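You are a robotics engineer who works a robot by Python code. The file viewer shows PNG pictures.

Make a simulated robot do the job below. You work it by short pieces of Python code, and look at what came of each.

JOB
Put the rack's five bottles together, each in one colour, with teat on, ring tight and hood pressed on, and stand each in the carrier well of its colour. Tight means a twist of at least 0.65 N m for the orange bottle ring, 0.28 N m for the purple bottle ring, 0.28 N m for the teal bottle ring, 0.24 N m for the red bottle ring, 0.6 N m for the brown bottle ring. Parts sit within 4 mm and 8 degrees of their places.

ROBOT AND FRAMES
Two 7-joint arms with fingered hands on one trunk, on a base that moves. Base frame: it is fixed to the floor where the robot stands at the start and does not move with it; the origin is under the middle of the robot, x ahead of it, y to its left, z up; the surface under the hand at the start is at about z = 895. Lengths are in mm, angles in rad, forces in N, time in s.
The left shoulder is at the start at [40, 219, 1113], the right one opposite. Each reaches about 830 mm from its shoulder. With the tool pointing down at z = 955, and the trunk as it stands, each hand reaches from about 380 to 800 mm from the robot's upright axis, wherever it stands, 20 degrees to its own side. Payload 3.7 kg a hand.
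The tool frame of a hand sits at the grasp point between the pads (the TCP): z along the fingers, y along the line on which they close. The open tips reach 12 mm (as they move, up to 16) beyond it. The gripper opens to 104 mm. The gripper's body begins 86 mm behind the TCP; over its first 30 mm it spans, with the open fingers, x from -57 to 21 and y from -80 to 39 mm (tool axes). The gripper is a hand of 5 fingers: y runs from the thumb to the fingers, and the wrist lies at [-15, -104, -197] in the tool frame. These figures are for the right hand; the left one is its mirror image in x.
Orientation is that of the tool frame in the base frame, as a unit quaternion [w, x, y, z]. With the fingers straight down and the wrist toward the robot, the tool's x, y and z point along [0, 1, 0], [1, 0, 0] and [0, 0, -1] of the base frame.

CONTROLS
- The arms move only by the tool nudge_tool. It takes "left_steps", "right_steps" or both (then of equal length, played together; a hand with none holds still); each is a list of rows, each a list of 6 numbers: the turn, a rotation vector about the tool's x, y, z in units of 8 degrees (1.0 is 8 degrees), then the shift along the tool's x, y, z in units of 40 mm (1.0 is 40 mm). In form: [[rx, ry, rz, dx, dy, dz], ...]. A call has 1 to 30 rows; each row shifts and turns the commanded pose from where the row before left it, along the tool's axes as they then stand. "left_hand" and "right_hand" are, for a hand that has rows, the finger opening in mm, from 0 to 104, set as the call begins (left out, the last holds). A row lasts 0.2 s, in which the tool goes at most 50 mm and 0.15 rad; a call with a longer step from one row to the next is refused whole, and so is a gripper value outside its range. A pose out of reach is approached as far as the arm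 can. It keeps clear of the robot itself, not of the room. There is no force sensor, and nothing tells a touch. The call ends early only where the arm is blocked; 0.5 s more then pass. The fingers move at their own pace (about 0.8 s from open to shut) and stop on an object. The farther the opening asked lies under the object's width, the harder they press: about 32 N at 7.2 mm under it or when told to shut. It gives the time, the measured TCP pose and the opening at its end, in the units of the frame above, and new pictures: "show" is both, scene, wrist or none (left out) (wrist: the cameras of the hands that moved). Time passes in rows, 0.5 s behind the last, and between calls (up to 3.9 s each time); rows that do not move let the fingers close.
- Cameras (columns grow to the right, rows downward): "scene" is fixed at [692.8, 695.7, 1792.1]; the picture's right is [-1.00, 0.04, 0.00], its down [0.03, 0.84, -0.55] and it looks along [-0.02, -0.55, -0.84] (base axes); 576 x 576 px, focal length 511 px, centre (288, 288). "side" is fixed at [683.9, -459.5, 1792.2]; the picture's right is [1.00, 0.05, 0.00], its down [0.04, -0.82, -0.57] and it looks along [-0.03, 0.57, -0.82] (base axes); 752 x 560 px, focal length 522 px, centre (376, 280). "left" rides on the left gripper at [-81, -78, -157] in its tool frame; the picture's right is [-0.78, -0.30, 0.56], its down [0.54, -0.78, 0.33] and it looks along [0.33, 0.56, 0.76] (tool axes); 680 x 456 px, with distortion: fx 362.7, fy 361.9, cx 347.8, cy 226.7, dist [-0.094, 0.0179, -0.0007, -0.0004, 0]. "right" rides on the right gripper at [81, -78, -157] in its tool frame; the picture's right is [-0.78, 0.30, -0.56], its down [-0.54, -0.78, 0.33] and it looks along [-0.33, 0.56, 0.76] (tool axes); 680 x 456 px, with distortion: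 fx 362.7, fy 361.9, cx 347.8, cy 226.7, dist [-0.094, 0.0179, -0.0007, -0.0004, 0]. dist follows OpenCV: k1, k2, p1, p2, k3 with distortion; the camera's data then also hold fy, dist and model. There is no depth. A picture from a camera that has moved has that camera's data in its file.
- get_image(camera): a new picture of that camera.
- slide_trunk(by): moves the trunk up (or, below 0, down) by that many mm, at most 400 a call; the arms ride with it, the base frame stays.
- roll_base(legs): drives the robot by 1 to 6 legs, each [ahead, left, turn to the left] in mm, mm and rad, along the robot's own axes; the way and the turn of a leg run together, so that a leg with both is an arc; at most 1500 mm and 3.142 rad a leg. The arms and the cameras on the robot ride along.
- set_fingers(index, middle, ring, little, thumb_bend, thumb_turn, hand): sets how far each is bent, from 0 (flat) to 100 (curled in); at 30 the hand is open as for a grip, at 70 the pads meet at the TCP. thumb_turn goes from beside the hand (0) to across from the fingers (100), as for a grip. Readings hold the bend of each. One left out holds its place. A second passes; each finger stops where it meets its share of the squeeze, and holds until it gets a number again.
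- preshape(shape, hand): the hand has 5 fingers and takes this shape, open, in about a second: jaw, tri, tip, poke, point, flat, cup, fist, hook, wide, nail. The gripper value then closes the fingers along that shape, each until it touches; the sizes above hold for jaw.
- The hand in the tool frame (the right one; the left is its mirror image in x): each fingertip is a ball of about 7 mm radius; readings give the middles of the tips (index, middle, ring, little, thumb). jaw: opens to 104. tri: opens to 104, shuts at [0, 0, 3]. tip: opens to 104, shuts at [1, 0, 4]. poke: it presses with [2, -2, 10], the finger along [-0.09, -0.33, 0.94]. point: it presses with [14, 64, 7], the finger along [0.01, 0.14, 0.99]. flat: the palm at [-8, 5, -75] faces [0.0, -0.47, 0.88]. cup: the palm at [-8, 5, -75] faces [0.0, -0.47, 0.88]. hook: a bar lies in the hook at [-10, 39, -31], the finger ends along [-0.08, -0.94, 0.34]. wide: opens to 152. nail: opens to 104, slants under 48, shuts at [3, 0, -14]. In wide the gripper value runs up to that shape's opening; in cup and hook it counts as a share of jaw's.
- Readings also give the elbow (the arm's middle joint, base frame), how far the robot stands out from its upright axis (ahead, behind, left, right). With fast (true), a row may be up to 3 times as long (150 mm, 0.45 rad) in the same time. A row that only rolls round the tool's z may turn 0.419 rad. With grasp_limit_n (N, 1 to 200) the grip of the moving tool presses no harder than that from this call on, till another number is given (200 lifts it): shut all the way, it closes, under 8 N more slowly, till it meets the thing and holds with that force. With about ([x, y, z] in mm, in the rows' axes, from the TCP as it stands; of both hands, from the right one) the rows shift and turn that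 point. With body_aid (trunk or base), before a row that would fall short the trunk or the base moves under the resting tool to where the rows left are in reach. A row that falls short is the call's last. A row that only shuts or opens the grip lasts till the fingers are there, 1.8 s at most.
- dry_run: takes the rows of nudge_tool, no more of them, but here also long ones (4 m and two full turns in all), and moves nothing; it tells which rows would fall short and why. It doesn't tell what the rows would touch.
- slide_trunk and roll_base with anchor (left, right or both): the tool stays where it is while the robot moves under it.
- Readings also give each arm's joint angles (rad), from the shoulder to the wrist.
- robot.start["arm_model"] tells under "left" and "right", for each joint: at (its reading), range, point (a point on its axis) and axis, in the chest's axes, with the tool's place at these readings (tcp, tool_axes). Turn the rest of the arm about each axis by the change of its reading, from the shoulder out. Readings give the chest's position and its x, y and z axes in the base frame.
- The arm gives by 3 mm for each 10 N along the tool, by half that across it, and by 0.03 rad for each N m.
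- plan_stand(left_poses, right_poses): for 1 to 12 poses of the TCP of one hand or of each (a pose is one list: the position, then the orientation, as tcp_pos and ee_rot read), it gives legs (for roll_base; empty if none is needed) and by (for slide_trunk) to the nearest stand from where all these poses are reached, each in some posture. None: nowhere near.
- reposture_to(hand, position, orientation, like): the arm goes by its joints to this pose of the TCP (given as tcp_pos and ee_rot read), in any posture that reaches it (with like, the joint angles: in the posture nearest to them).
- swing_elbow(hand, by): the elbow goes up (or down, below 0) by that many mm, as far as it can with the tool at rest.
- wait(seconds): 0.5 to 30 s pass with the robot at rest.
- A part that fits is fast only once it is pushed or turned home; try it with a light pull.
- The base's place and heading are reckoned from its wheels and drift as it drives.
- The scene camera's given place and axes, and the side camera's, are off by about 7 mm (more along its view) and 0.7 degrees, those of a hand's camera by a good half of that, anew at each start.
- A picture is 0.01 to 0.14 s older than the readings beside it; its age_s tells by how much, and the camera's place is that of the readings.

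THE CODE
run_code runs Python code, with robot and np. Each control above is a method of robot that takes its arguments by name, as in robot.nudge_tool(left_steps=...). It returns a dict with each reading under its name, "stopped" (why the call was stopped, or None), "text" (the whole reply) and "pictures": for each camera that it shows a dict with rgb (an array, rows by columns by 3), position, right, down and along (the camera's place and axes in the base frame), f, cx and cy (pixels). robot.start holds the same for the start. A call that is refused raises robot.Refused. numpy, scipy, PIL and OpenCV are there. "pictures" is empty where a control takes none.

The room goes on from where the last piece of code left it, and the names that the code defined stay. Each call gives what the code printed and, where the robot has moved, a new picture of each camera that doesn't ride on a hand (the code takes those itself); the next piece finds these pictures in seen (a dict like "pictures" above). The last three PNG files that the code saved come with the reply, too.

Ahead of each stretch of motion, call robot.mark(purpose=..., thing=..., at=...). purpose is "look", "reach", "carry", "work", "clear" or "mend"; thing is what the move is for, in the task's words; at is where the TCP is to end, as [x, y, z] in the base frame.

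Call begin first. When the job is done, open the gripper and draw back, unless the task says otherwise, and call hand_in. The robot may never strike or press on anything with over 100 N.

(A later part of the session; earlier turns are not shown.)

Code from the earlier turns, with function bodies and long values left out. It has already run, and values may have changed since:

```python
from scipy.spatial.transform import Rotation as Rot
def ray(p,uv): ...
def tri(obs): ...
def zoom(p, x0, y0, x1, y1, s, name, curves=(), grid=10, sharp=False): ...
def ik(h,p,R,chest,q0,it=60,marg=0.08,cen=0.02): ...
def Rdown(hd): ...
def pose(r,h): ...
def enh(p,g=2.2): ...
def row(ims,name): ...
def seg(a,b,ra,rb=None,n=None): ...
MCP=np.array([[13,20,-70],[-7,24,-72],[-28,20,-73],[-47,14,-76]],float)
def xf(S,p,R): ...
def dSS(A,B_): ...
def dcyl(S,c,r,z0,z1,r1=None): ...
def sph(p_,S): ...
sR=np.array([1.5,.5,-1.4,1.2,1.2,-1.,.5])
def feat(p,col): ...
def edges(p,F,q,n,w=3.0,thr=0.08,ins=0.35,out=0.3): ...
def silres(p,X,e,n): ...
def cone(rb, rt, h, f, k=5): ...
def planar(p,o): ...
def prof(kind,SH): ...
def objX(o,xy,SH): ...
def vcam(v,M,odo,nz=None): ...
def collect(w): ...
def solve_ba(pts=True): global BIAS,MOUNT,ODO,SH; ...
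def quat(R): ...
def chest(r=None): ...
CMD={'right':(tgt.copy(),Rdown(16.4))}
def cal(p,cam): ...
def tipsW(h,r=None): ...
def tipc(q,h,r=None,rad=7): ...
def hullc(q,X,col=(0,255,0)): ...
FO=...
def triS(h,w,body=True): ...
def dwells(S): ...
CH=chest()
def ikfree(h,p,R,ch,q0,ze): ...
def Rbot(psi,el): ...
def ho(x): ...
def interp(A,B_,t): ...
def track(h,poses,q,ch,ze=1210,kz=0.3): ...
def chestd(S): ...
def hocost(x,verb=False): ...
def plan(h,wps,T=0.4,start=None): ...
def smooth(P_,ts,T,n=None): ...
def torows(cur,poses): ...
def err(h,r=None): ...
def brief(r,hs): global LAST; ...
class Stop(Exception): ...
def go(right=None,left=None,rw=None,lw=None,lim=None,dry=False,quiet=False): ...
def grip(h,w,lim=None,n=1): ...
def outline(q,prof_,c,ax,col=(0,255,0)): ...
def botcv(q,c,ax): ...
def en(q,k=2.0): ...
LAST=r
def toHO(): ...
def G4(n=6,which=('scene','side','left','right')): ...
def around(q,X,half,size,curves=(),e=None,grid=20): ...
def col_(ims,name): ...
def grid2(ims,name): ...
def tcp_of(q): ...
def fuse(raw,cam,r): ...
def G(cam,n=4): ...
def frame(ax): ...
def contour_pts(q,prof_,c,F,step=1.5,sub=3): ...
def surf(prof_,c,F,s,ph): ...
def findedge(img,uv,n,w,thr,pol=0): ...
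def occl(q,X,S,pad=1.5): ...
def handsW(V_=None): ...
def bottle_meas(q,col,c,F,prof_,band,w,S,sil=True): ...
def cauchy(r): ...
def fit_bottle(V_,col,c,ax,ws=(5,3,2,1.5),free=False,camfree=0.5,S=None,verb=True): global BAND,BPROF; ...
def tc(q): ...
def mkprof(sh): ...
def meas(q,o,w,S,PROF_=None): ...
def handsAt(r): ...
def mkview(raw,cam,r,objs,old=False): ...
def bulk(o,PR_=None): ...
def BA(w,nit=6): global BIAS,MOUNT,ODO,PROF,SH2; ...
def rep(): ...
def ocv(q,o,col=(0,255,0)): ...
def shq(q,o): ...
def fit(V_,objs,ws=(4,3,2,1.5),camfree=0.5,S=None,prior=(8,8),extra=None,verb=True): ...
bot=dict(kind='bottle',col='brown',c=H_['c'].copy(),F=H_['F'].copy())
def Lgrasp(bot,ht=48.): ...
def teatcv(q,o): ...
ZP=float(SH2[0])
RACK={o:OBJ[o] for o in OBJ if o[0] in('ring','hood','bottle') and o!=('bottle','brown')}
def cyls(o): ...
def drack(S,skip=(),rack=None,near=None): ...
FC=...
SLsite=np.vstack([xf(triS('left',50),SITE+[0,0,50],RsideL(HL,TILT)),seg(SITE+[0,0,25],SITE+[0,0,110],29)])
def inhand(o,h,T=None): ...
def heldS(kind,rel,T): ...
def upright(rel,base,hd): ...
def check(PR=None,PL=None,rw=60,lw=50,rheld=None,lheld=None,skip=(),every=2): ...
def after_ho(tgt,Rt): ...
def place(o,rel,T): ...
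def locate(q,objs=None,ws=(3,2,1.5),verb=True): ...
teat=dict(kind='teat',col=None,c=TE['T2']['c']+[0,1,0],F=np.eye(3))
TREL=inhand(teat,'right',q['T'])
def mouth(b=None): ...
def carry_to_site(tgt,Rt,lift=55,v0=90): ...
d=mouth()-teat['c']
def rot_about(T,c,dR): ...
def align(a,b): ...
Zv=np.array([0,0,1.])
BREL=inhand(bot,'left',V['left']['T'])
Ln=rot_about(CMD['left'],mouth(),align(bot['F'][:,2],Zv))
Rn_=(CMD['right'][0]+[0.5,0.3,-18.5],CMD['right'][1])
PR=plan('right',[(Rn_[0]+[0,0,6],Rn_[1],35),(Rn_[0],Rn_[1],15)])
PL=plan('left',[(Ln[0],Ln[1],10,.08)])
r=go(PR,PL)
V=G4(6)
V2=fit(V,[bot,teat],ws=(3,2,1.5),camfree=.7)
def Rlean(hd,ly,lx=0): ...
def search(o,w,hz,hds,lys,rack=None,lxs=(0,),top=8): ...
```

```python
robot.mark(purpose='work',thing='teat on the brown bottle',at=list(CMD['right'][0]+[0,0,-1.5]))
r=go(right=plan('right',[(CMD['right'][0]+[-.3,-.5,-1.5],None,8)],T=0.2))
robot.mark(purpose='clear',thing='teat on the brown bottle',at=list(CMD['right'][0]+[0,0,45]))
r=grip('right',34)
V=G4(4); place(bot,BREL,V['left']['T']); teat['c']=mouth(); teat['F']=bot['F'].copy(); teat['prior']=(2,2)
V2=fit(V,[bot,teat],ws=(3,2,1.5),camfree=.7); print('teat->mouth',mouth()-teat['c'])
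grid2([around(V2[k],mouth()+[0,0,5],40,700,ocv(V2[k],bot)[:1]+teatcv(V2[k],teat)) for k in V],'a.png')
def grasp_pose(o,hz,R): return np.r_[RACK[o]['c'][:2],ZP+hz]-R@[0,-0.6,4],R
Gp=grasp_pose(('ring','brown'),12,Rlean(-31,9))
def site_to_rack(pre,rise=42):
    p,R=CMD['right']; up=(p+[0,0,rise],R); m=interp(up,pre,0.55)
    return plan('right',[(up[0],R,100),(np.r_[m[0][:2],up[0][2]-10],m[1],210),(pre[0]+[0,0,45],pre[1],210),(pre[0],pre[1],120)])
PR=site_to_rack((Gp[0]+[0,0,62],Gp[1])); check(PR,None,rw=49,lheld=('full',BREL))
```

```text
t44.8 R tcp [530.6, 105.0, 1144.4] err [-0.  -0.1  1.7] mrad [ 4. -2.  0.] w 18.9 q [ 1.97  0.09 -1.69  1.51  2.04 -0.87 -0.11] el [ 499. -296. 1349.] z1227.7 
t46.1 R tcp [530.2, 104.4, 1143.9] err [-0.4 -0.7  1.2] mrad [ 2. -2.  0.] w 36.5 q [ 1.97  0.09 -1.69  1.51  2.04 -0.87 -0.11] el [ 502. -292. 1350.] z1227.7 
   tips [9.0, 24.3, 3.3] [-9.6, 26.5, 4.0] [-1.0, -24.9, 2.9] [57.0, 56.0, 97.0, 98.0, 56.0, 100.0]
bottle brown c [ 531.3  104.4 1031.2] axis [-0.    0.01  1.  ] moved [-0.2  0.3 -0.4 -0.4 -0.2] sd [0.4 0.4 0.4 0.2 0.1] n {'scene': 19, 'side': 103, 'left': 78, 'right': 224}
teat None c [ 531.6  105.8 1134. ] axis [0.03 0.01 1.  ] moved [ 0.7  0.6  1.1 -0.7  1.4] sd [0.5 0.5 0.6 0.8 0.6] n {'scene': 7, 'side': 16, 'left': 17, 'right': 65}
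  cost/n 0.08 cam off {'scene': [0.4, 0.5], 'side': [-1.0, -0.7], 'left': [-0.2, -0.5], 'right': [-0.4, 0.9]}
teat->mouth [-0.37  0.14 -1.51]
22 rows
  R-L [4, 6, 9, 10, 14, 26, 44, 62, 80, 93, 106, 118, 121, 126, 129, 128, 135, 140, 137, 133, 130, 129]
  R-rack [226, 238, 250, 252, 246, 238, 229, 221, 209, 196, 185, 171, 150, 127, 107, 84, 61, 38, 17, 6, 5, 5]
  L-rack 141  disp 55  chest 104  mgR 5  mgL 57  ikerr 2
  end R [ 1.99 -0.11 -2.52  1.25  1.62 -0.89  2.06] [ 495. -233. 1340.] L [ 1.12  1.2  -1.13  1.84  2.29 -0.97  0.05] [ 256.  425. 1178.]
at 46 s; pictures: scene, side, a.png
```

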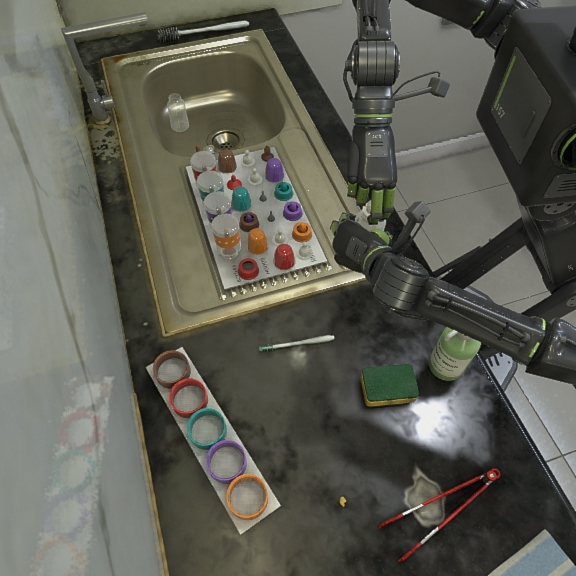

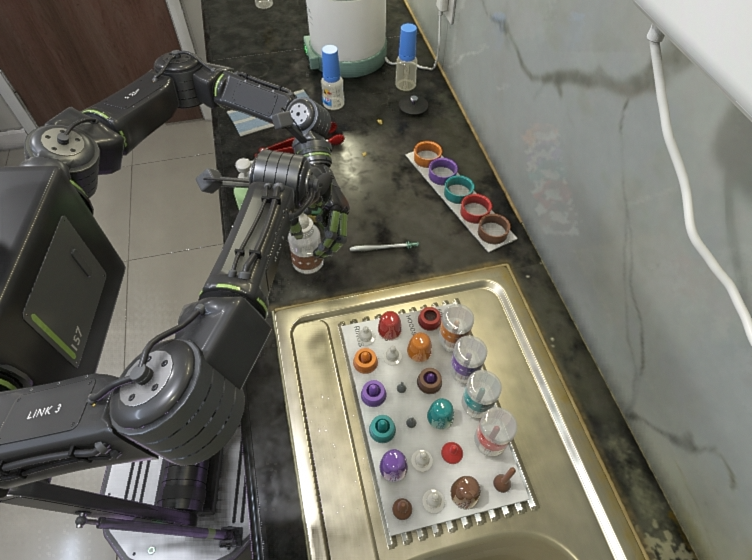

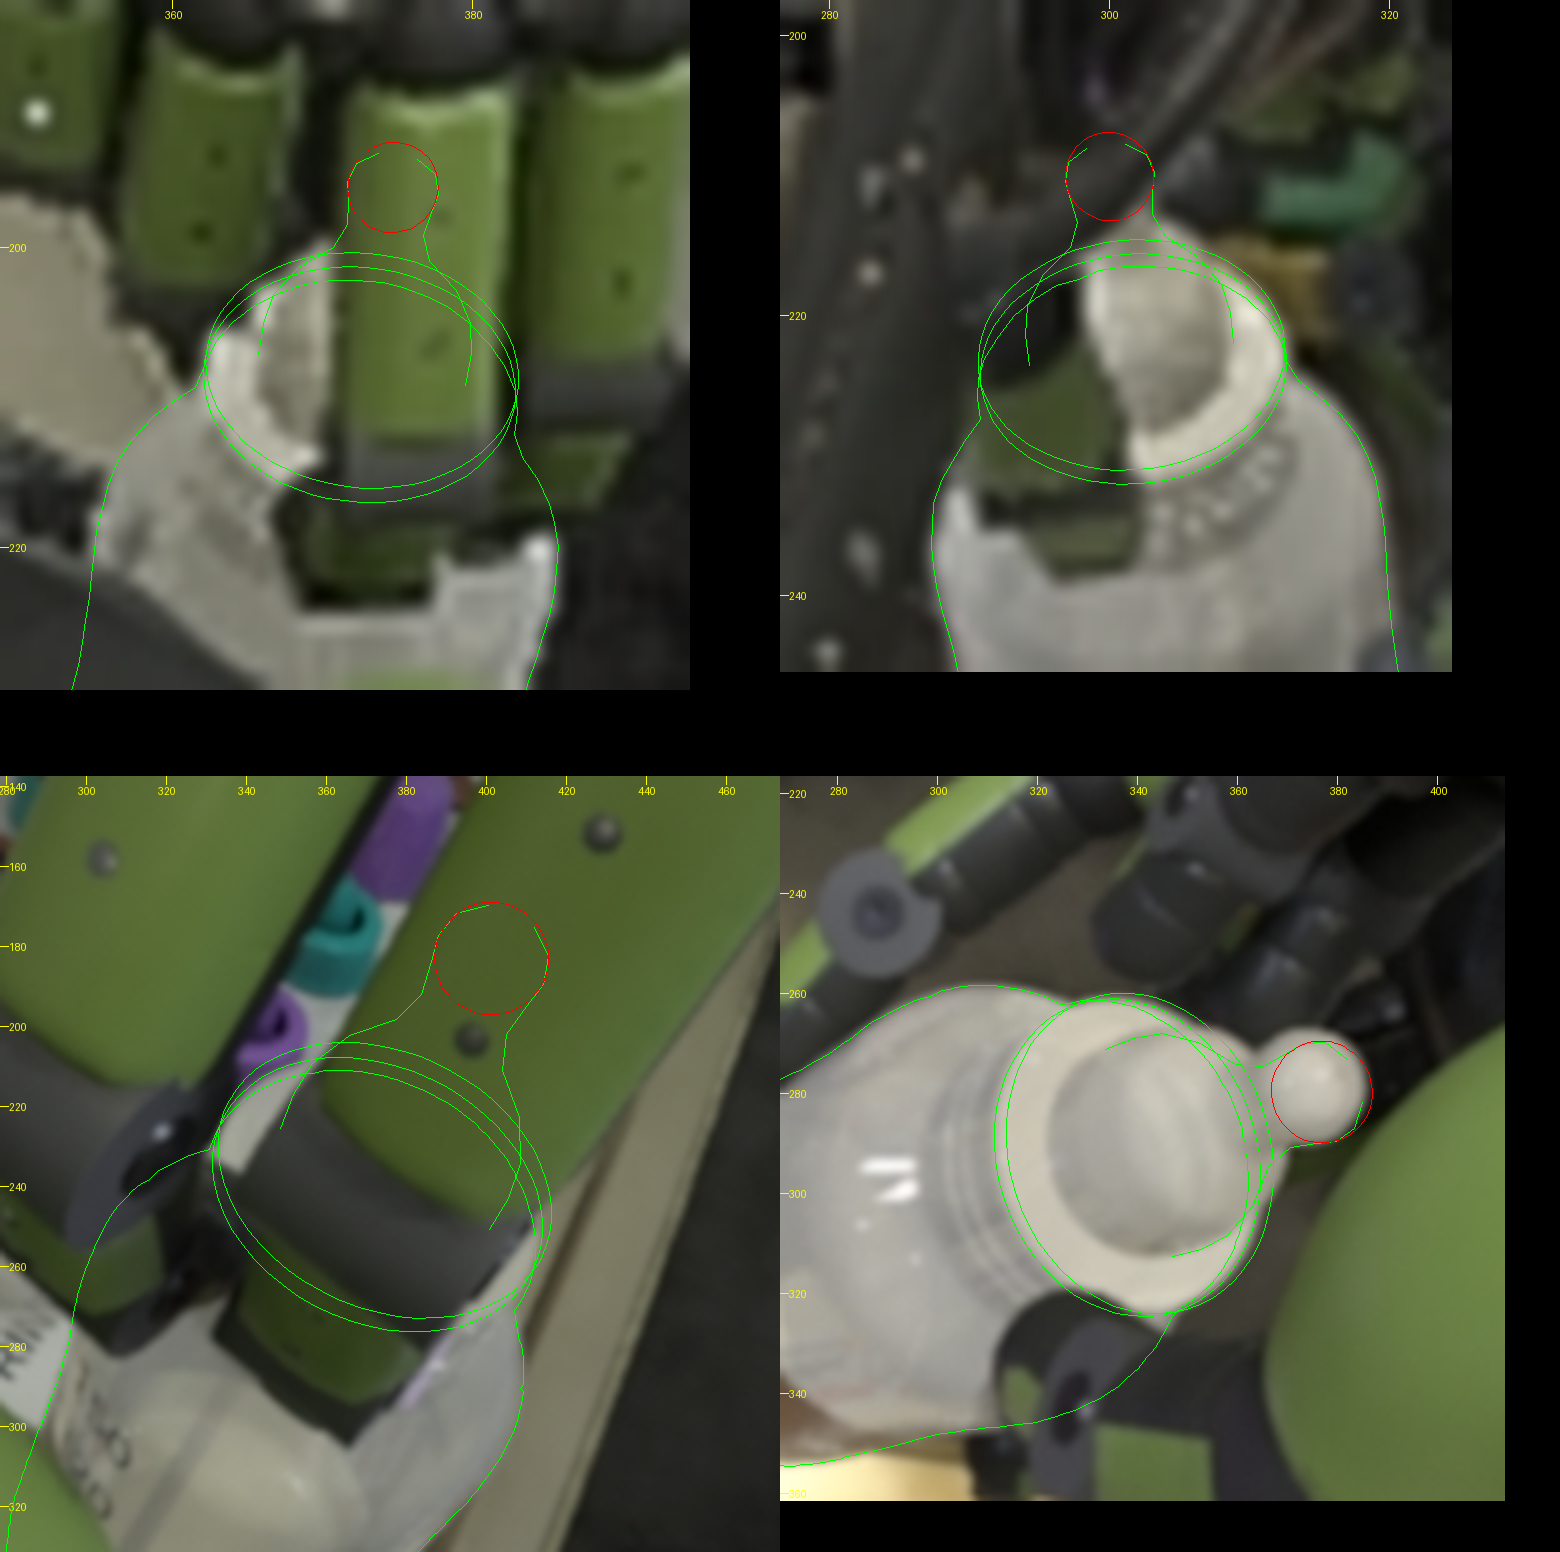

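```python
PR=site_to_rack((Gp[0]+[0,0,62],Gp[1])); rr=go(right=PR+[Gp],dry=True)
if 'every row is in reach' in rr['text']:
    robot.mark(purpose='reach',thing='brown ring',at=list(Gp[0]))
    r=go(right=PR,rw=48); print(r['right_fingertips'])
    V=G4(5); q=locate(V['right']); place(bot,BREL,V['left']['T']); teat['c']=mouth(); teat['F']=bot['F'].copy()
    V2=fit({k:V[k] for k in('scene','side','left')},[bot,teat],ws=(3,2,1.5),camfree=.7); print('teat->mouth',mouth()-teat['c'])
    grid2([around(V2[k],mouth()+[0,0,5],45,700,ocv(V2[k],bot)[:1]+teatcv(V2[k],teat)) for k in V2]+[around(q,RACK[('ring','brown')]['c']+[0,0,30],100,700,ocv(q,RACK[('ring','brown')])+tipc(q,'right'))],'a.png')
    grid2([around(V[k],pose(LAST,'right')[0]+[0,0,20],90,700,sph(V[k],xf(triS('right',48,False),*q['T']))) for k in('scene','side')],'b.png')
```

```text
every row is in reach
right fingertips at the last pose, as now bent (base frame): [[791.0, -66.0, 920.0], [781.0, -81.0, 916.0], [742.0, -87.0, 975.0], [733.0, -97.0, 979.0], [743.0, -49.0, 919.0]]
t50.9 R tcp [763.9, -60.5, 985.4] err [-0.2  1.4  2.2] mrad [5. 1. 0.] w 48.4 q [ 1.76  0.09 -2.05  1.25  1.2  -1.23  2.  ] el [ 518. -294. 1279.] z1228.4 
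[[8.6, 30.1, 4.1], [-8.6, 31.2, 3.9], [-24.6, -6.8, -54.5], [-35.4, -7.8, -62.1], [0.2, -31.5, 3.2]]
locate n 1390 cost/n 0.029 true-read [ 0.7 -0.2  0.1] true-cmd [0.3 1.5 2.2] mrad [ 3.6  3.3 -0.8]
bottle brown c [ 532.1  103.4 1030.2] axis [-0.  0.  1.] moved [ 0.6 -1.5 -1.   0.2  0.1] sd [0.5 0.5 0.5 0.3 0.3] n {'scene': 36, 'side': 115, 'left': 156}
teat None c [ 531.8  105.1 1130.9] axis [-0.    0.01  1.  ] moved [ 0.3 -0.3 -1.6 -0.3 -0.3] sd [0.5 0.5 0.4 0.4 0.4] n {'scene': 43, 'side': 45, 'left': 173}
  cost/n 0.115 cam off {'scene': [-0.4, 0.3], 'side': [-0.7, 1.0], 'left': [-0.1, -0.3]}
teat->mouth [ 0.11 -1.35  0.59]
at 51 s; pictures: scene, side, a.png, b.png
```

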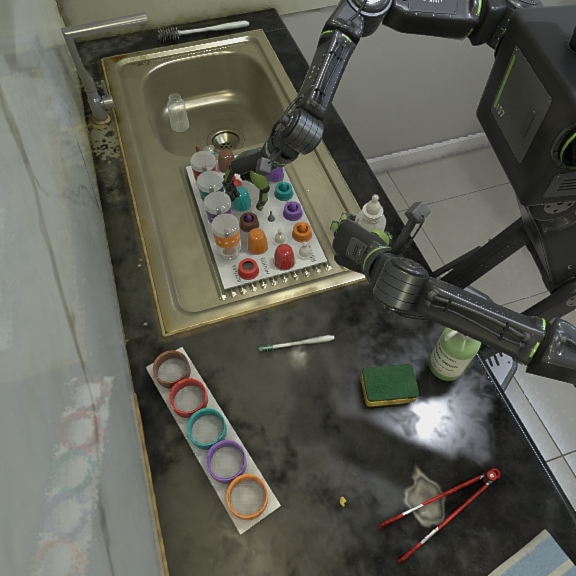

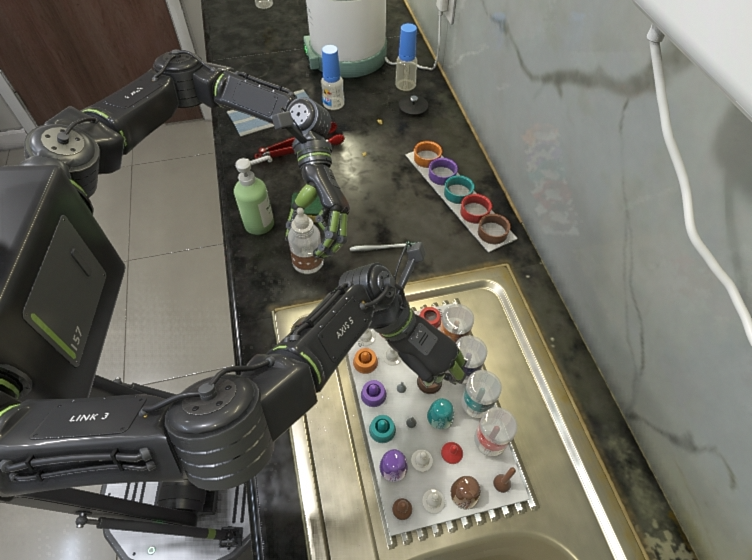

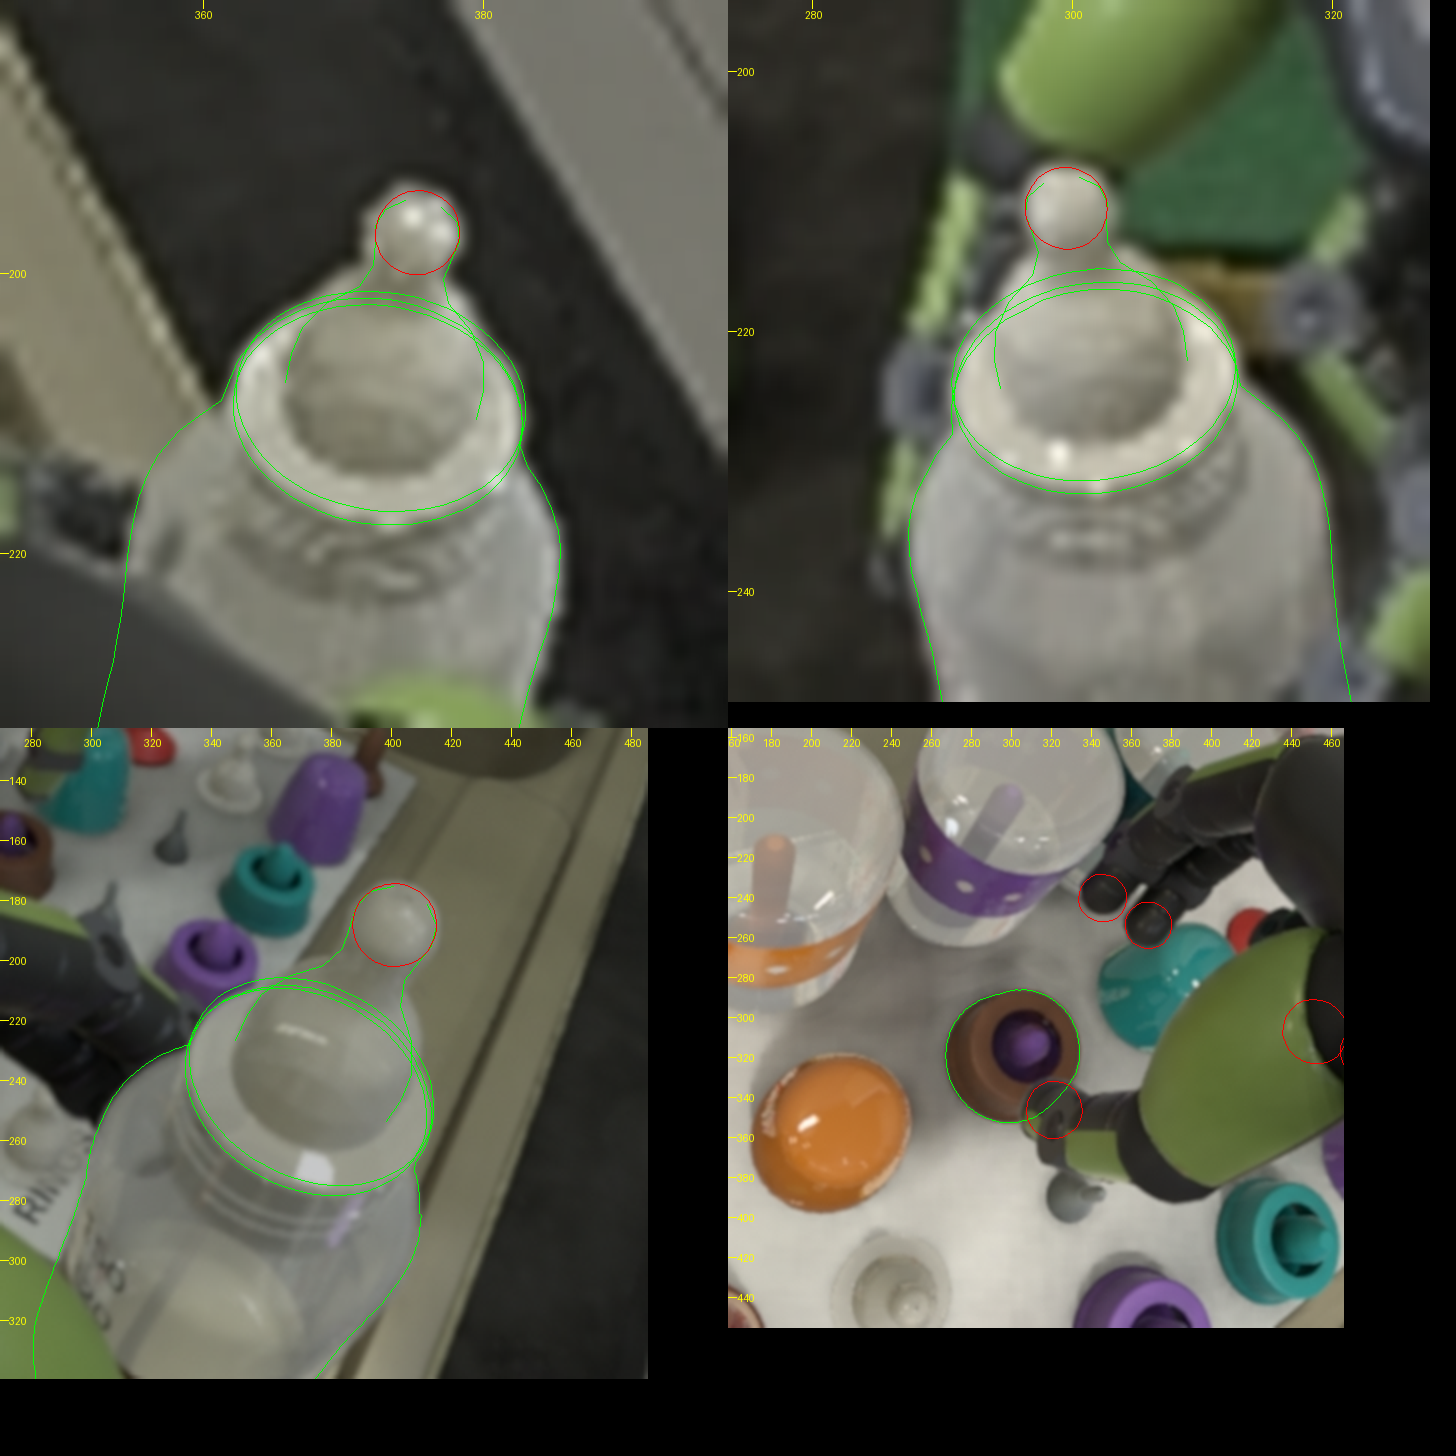

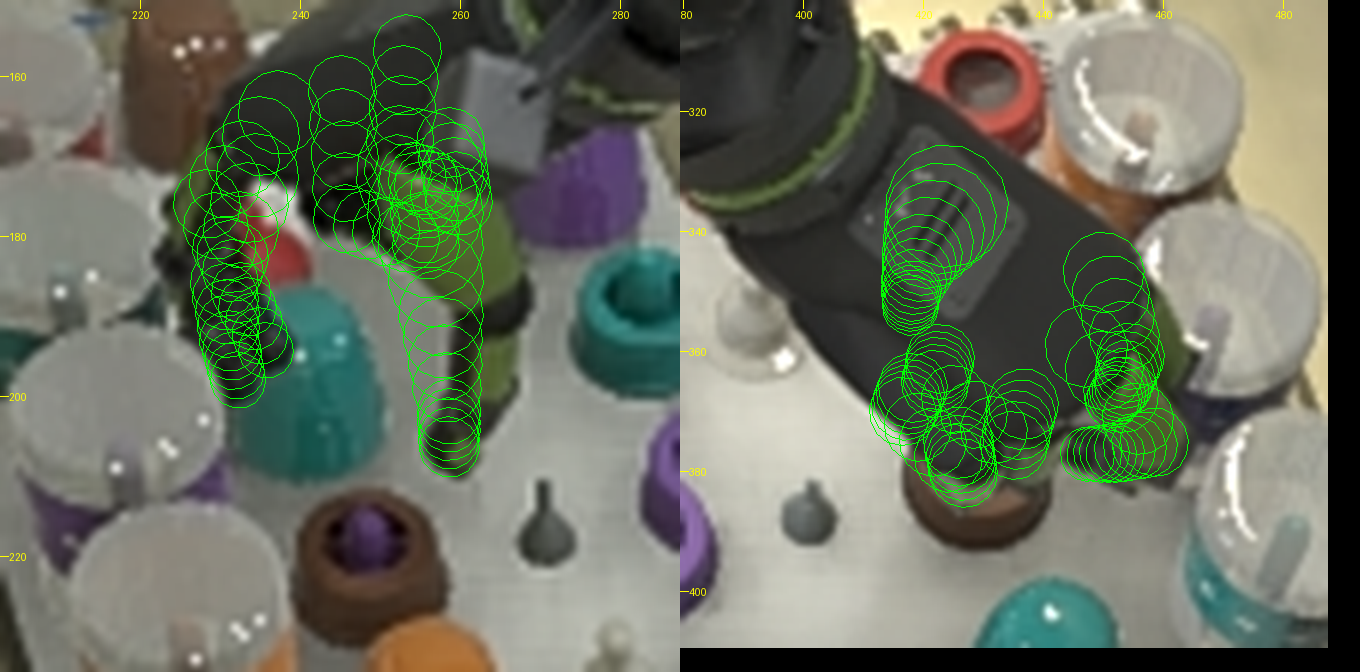

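```python
V=G4(10,('scene','side','right')); q=locate(V['right']); Tq=q['T']; c0=Tq[0]+Tq[1]@[0,15,-30]
row([around(V[k],c0,70,800,e=1.8,grid=10) for k in('scene','side')],'a.png')
zoom(enh(q,1.6),280,140,480,400,5,'b.png',grid=20)
```

```text
locate n 1387 cost/n 0.03 true-read [ 0.7 -0.2  0.1] true-cmd [0.3 1.5 2.2] mrad [ 3.7  3.2 -0.8]
at 51 s; pictures: a.png, b.png
```

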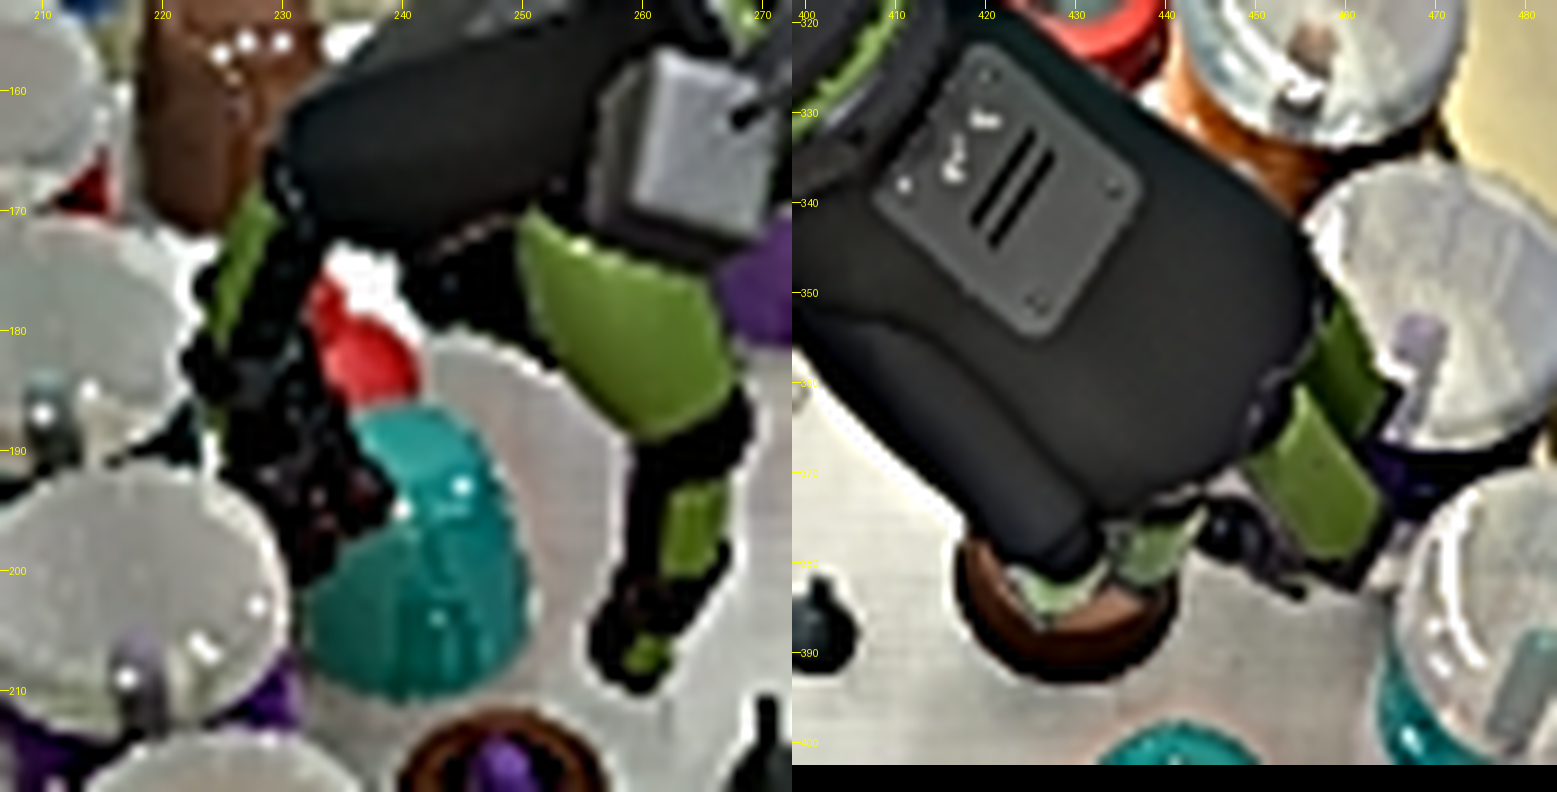

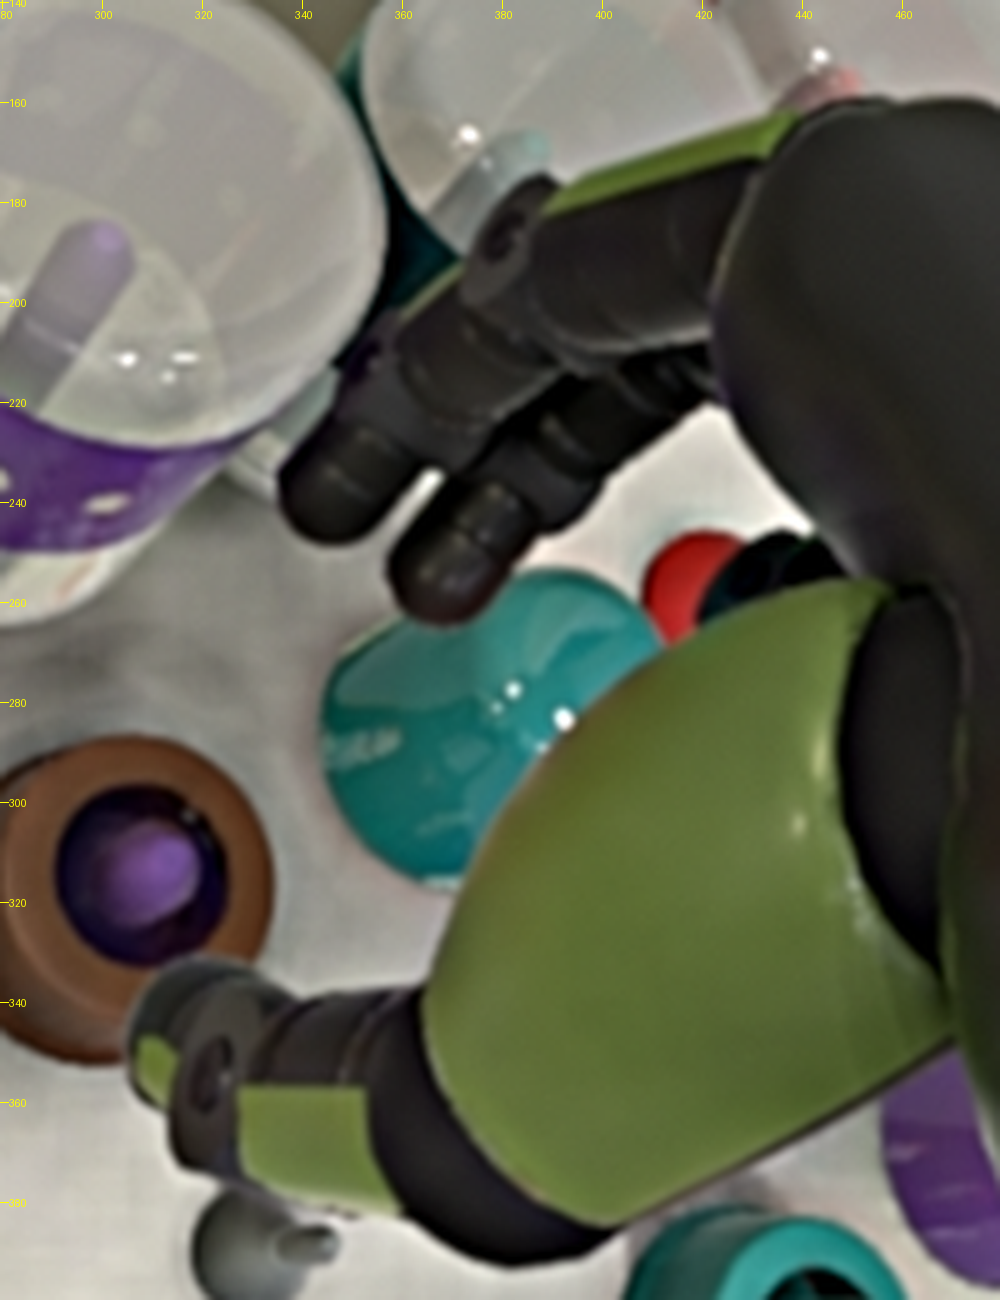

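```python
def tl(X): return (Tq[1].T@(X-Tq[0])).round(1)
def onx(uv,x):
    o=Tq[1].T@(q['position']-Tq[0]); d=Tq[1].T@ray(q,uv); return (o+d*(x-o[0])/d[0]).round(1)
for x in (17,19.5,22): print('PIP cap',onx((380,188),x),'DIP cap',onx((352,212),x-2),'thumb IP cap',onx((322,354),x-11))
X,e=tri([(q,(380,188)),(V['scene'],(226.9,183.5))]); print(tl(X),e)
X,e=tri([(q,(371,366)),(V['scene'],(263.5,189))]); print('thumb mcp',tl(X),e)
X,e=tri([(q,(322,354)),(V['scene'],(262,202.5))]); print('thumb ip',tl(X),e)
def triJ(w):
    k=(102-w)/54.
    I=FO[0]+k*(np.array([[14,20,-72],[11,40,-32],[9.5,38,-10],[8.6,30.3,4]])-FO[0]); M_=FO[1]+k*(np.array([[-7,27,-76],[-8,52,-34],[-9,43,-9],[-8.8,31,4]])-FO[1]); T_=FO[2]+k*(np.array([[4,-22,-84],[2,-41,-43],[1,-38,-10],[0.2,-31.5,3.2]])-FO[2])
    return I,M_,T_
def triS(h,w,body=True):
    S=[]
    for i,F in enumerate(triJ(w)):
        rr=[10.5,9.5,8.5,7.5] if i<2 else [16,11.5,9,8]
        for j in range(3): S.append(seg(F[j],F[j+1],rr[j],rr[j+1],5))
    for F in FC:
        for j in range(3): S.append(seg(F[j],F[j+1],9,9,5))
    if body:
        for i in range(4): S.append(seg(MCP[i]+[-1.5*(1.5-i),-4,-6],[2-11.5*i,-42,-115],14,20,5))
        S+=[seg([-15,-55,-132],[-15,-72,-154],36),seg([20,-77,-160],[87,-89,-172],7,n=6),np.array([[86,-87,-169,20]]),np.array([[-15,-104,-197,48]])]
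    S=np.vstack(S)
    if h=='left': S[:,0]*=-1
    return S
Sx=xf(triS('right',48,False)[:45:2],*Tq)
row([around(V[k],c0,70,700,sph(V[k],Sx),e=1.5,grid=10) for k in('scene','side')],'a.png'); zoom(q,280,140,480,400,4,'b.png',sph(q,Sx))
Sl=xf(triS('left',48,False)[:45:2],*pose(LAST,'left')); row([around(V['side'],pose(LAST,'left')[0]+[0,20,20],80,800,sph(V['side'],Sl))],'c.png')
```

```text
PIP cap [ 17.   45.  -32.1] DIP cap [15.  42.9 -4.5] thumb IP cap [  6.  -39.6 -12.4]
PIP cap [ 19.5  40.1 -37.1] DIP cap [ 17.5  38.2 -10.4] thumb IP cap [  8.5 -41.  -17.3]
PIP cap [ 22.   35.1 -42.2] DIP cap [ 20.   33.5 -16.3] thumb IP cap [ 11.  -42.4 -22.3]
[ 22.7  33.7 -43.6] [0.06679607335317608, 0.021342292675142573]
thumb mcp [ 10.3 -47.8 -57.6] [1.9132141675822831, 0.32914292189519734]
thumb ip [  8.6 -42.6 -18.9] [3.2179585238080035, 0.6175812544498881]
at 51 s; pictures: a.png, b.png, c.png
```

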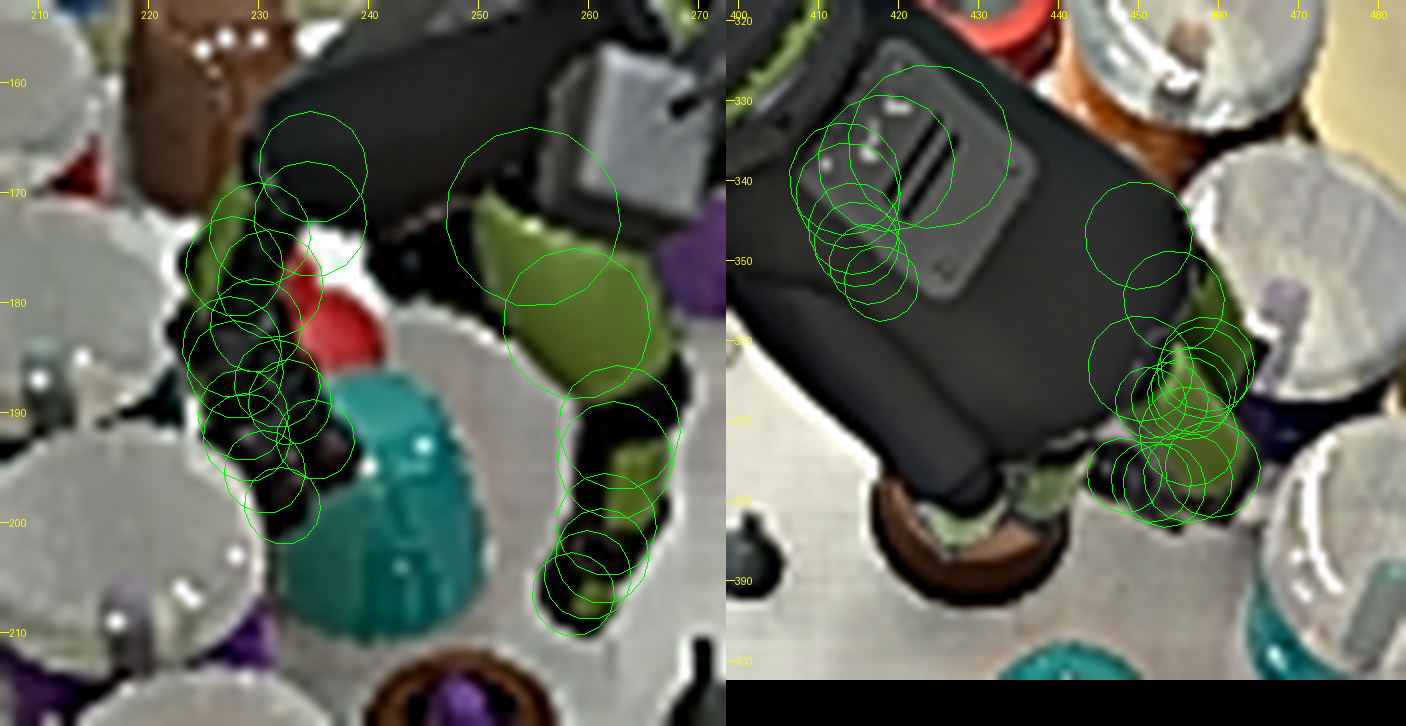

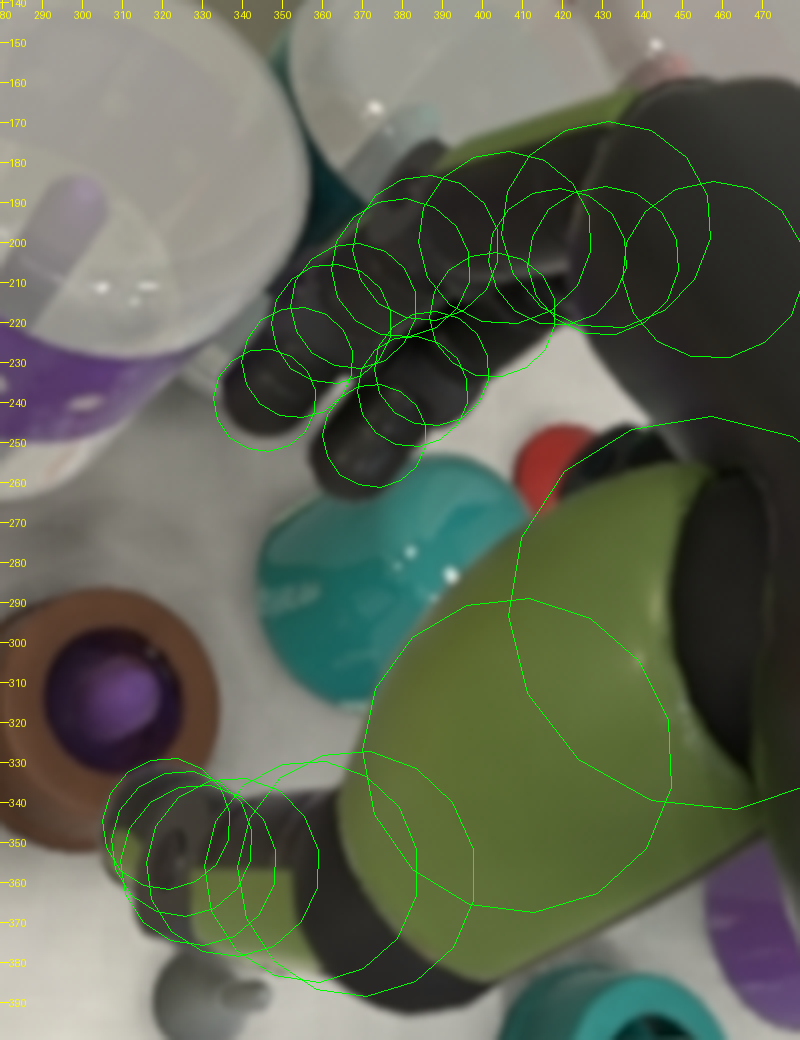

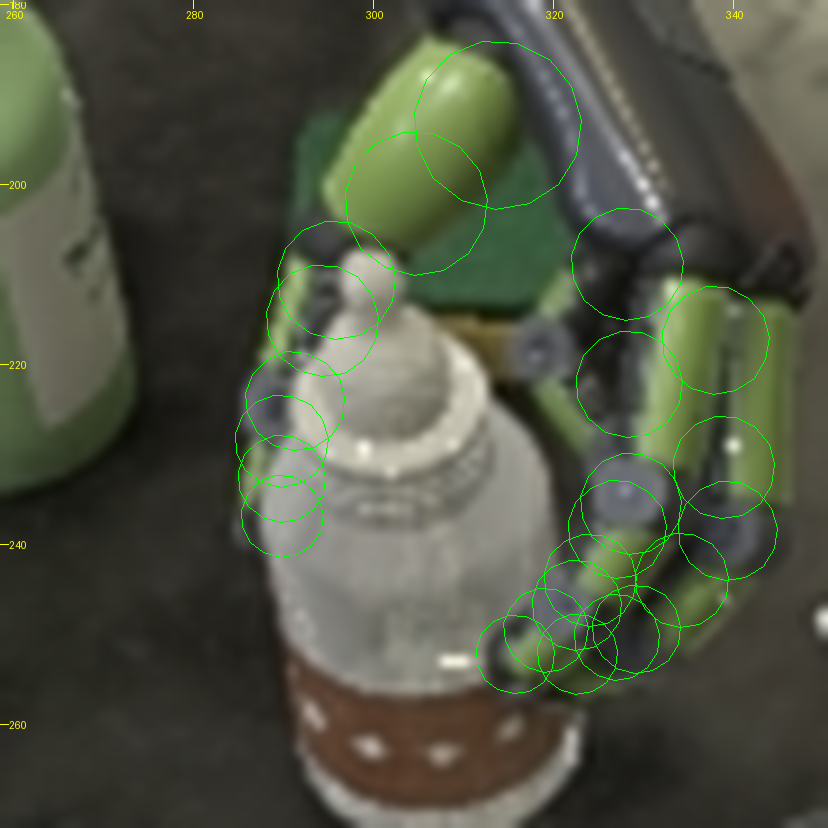

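```python
J48=[np.array([[14.5,26,-77],[12,42.5,-36],[9.8,39,-11],[8.6,30.3,4]]),np.array([[-7,31,-78],[-8,52,-35],[-9,43.5,-10],[-8.8,31,4]]),np.array([[3,-27,-87],[3,-45,-50],[1,-39.5,-13],[0.2,-31.5,3.2]])]
J102=[np.array([[14.5,26,-77],[11,50,-38],[9,57,-12],[7.7,57.7,3.5]]),np.array([[-7,31,-78],[-8,64,-42],[-9,64,-12],[-8.9,59.5,5]]),np.array([[3,-25,-87],[2,-44,-45],[1,-55,-11],[0.4,-58.7,2.5]])]
def triJ(w): return [a+(b-a)*(w-48)/54. for a,b in zip(J48,J102)]
def triS(h,w,body=True):
    S=[]
    for i,F in enumerate(triJ(w)):
        rr=[10,9.3,8.3,7.3] if i<2 else [15,11,9,8]
        for j in range(3): S.append(seg(F[j],F[j+1],rr[j],rr[j+1],5))
    for F in FC:
        for j in range(3): S.append(seg(F[j],F[j+1],9,9,5))
    if body:
        for i in range(4): S.append(seg(MCP[i]+[-1.5*(1.5-i),-2,-9],[2-11.5*i,-42,-115],14,20,5))
        S+=[seg([-15,-55,-132],[-15,-72,-154],36),seg([20,-77,-160],[87,-89,-172],7,n=6),np.array([[86,-87,-169,20]]),np.array([[-15,-104,-197,48]])]
    S=np.vstack(S)
    if h=='left': S[:,0]*=-1
    return S
o=('ring','brown'); res=[]
for hd in range(-42,-24,2):
    for ly in (4,7,10,13,16):
        R=Rlean(hd,ly); p=np.r_[RACK[o]['c'][:2],ZP+12.5]-R@[0,-0.6,4]; S=xf(triS('right',48),p,R)
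        ds=[min(min(dcyl(S+[0,0,dz,0],*cy) for cy in cyls(RACK[k])) for dz in (0,20,40,60)) for k in (('bottle','purple'),('hood','teal'),('hood','orange'),('bottle','teal'))]
        res.append((min(ds),hd,ly,np.round(ds,1)))
res.sort(key=lambda a:-a[0]); [print(x) for x in res[:6]]
print('now',drack(xf(triS('right',48),*Tq)))
```

```text
(np.float64(3.553443706221689), -32, 7, array([ 3.6,  4.5, 17. ,  5.2]))
(np.float64(3.4303597032692466), -30, 13, array([ 4.1,  3.4, 18.4,  5.6]))
(np.float64(3.231577903676577), -30, 10, array([ 3.2,  4.8, 18.4,  4.8]))
(np.float64(3.1249384296629454), -32, 10, array([ 4.6,  3.1, 17.4,  6. ]))
(np.float64(2.9094495531076454), -34, 7, array([ 5.1,  2.9, 15.8,  6.4]))
(np.float64(2.7599808916852027), -34, 4, array([ 2.8,  4.1, 14.9,  5.5]))
now (np.float64(2.2606896169652124), ('bottle', 'purple'))
at 51 s; pictures: none, as the robot has not moved
```

```python
corr=(CMD['right'][0]-Tq[0])*[1,1,.7]; Gp=grasp_pose(('ring','brown'),12.5,Rlean(-31.2,9)); pg=Gp[0]+corr
r=go(right=plan('right',[(pg+[0,0,54],Gp[1],40),(pg+[0,0,15],Gp[1],70),(pg,Gp[1],40)])); print(r['right_fingertips'])
g=G('right',4); q=locate(g); print(drack(xf(triS('right',48),*q['T']),[('ring','brown')],near=pg), q['T'][1].T@(RACK[('ring','brown')]['c']-q['T'][0]))
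zoom(q,130,100,530,440,3,'a.png',sum([ocv(q,RACK[k]) for k in(('ring','brown'),('bottle','purple'),('hood','teal'),('hood','orange'))],[])+tipc(q,'right'),grid=50)
```

```text
t52.8 R tcp [763.1, -62.9, 919.2] err [-0.7  0.5 -1. ] mrad [5. 1. 4.] w 48.4 q [ 1.62  0.08 -2.06  1.2   1.08 -1.18  2.06] el [ 525. -286. 1233.] z1227.7 
[[8.6, 30.1, 4.1], [-8.6, 31.2, 3.9], [-24.6, -6.8, -54.5], [-35.4, -7.8, -62.1], [0.2, -31.5, 3.2]]
locate n 1992 cost/n 0.039 true-read [0.4 0.9 0.1] true-cmd [-0.2  1.1 -0.6] mrad [4.3 3.5 2.8]
(np.float64(3.544167215208578), ('hood', 'teal')) [-1.07 -0.33 14.34]
at 53 s; pictures: scene, side, a.png
```

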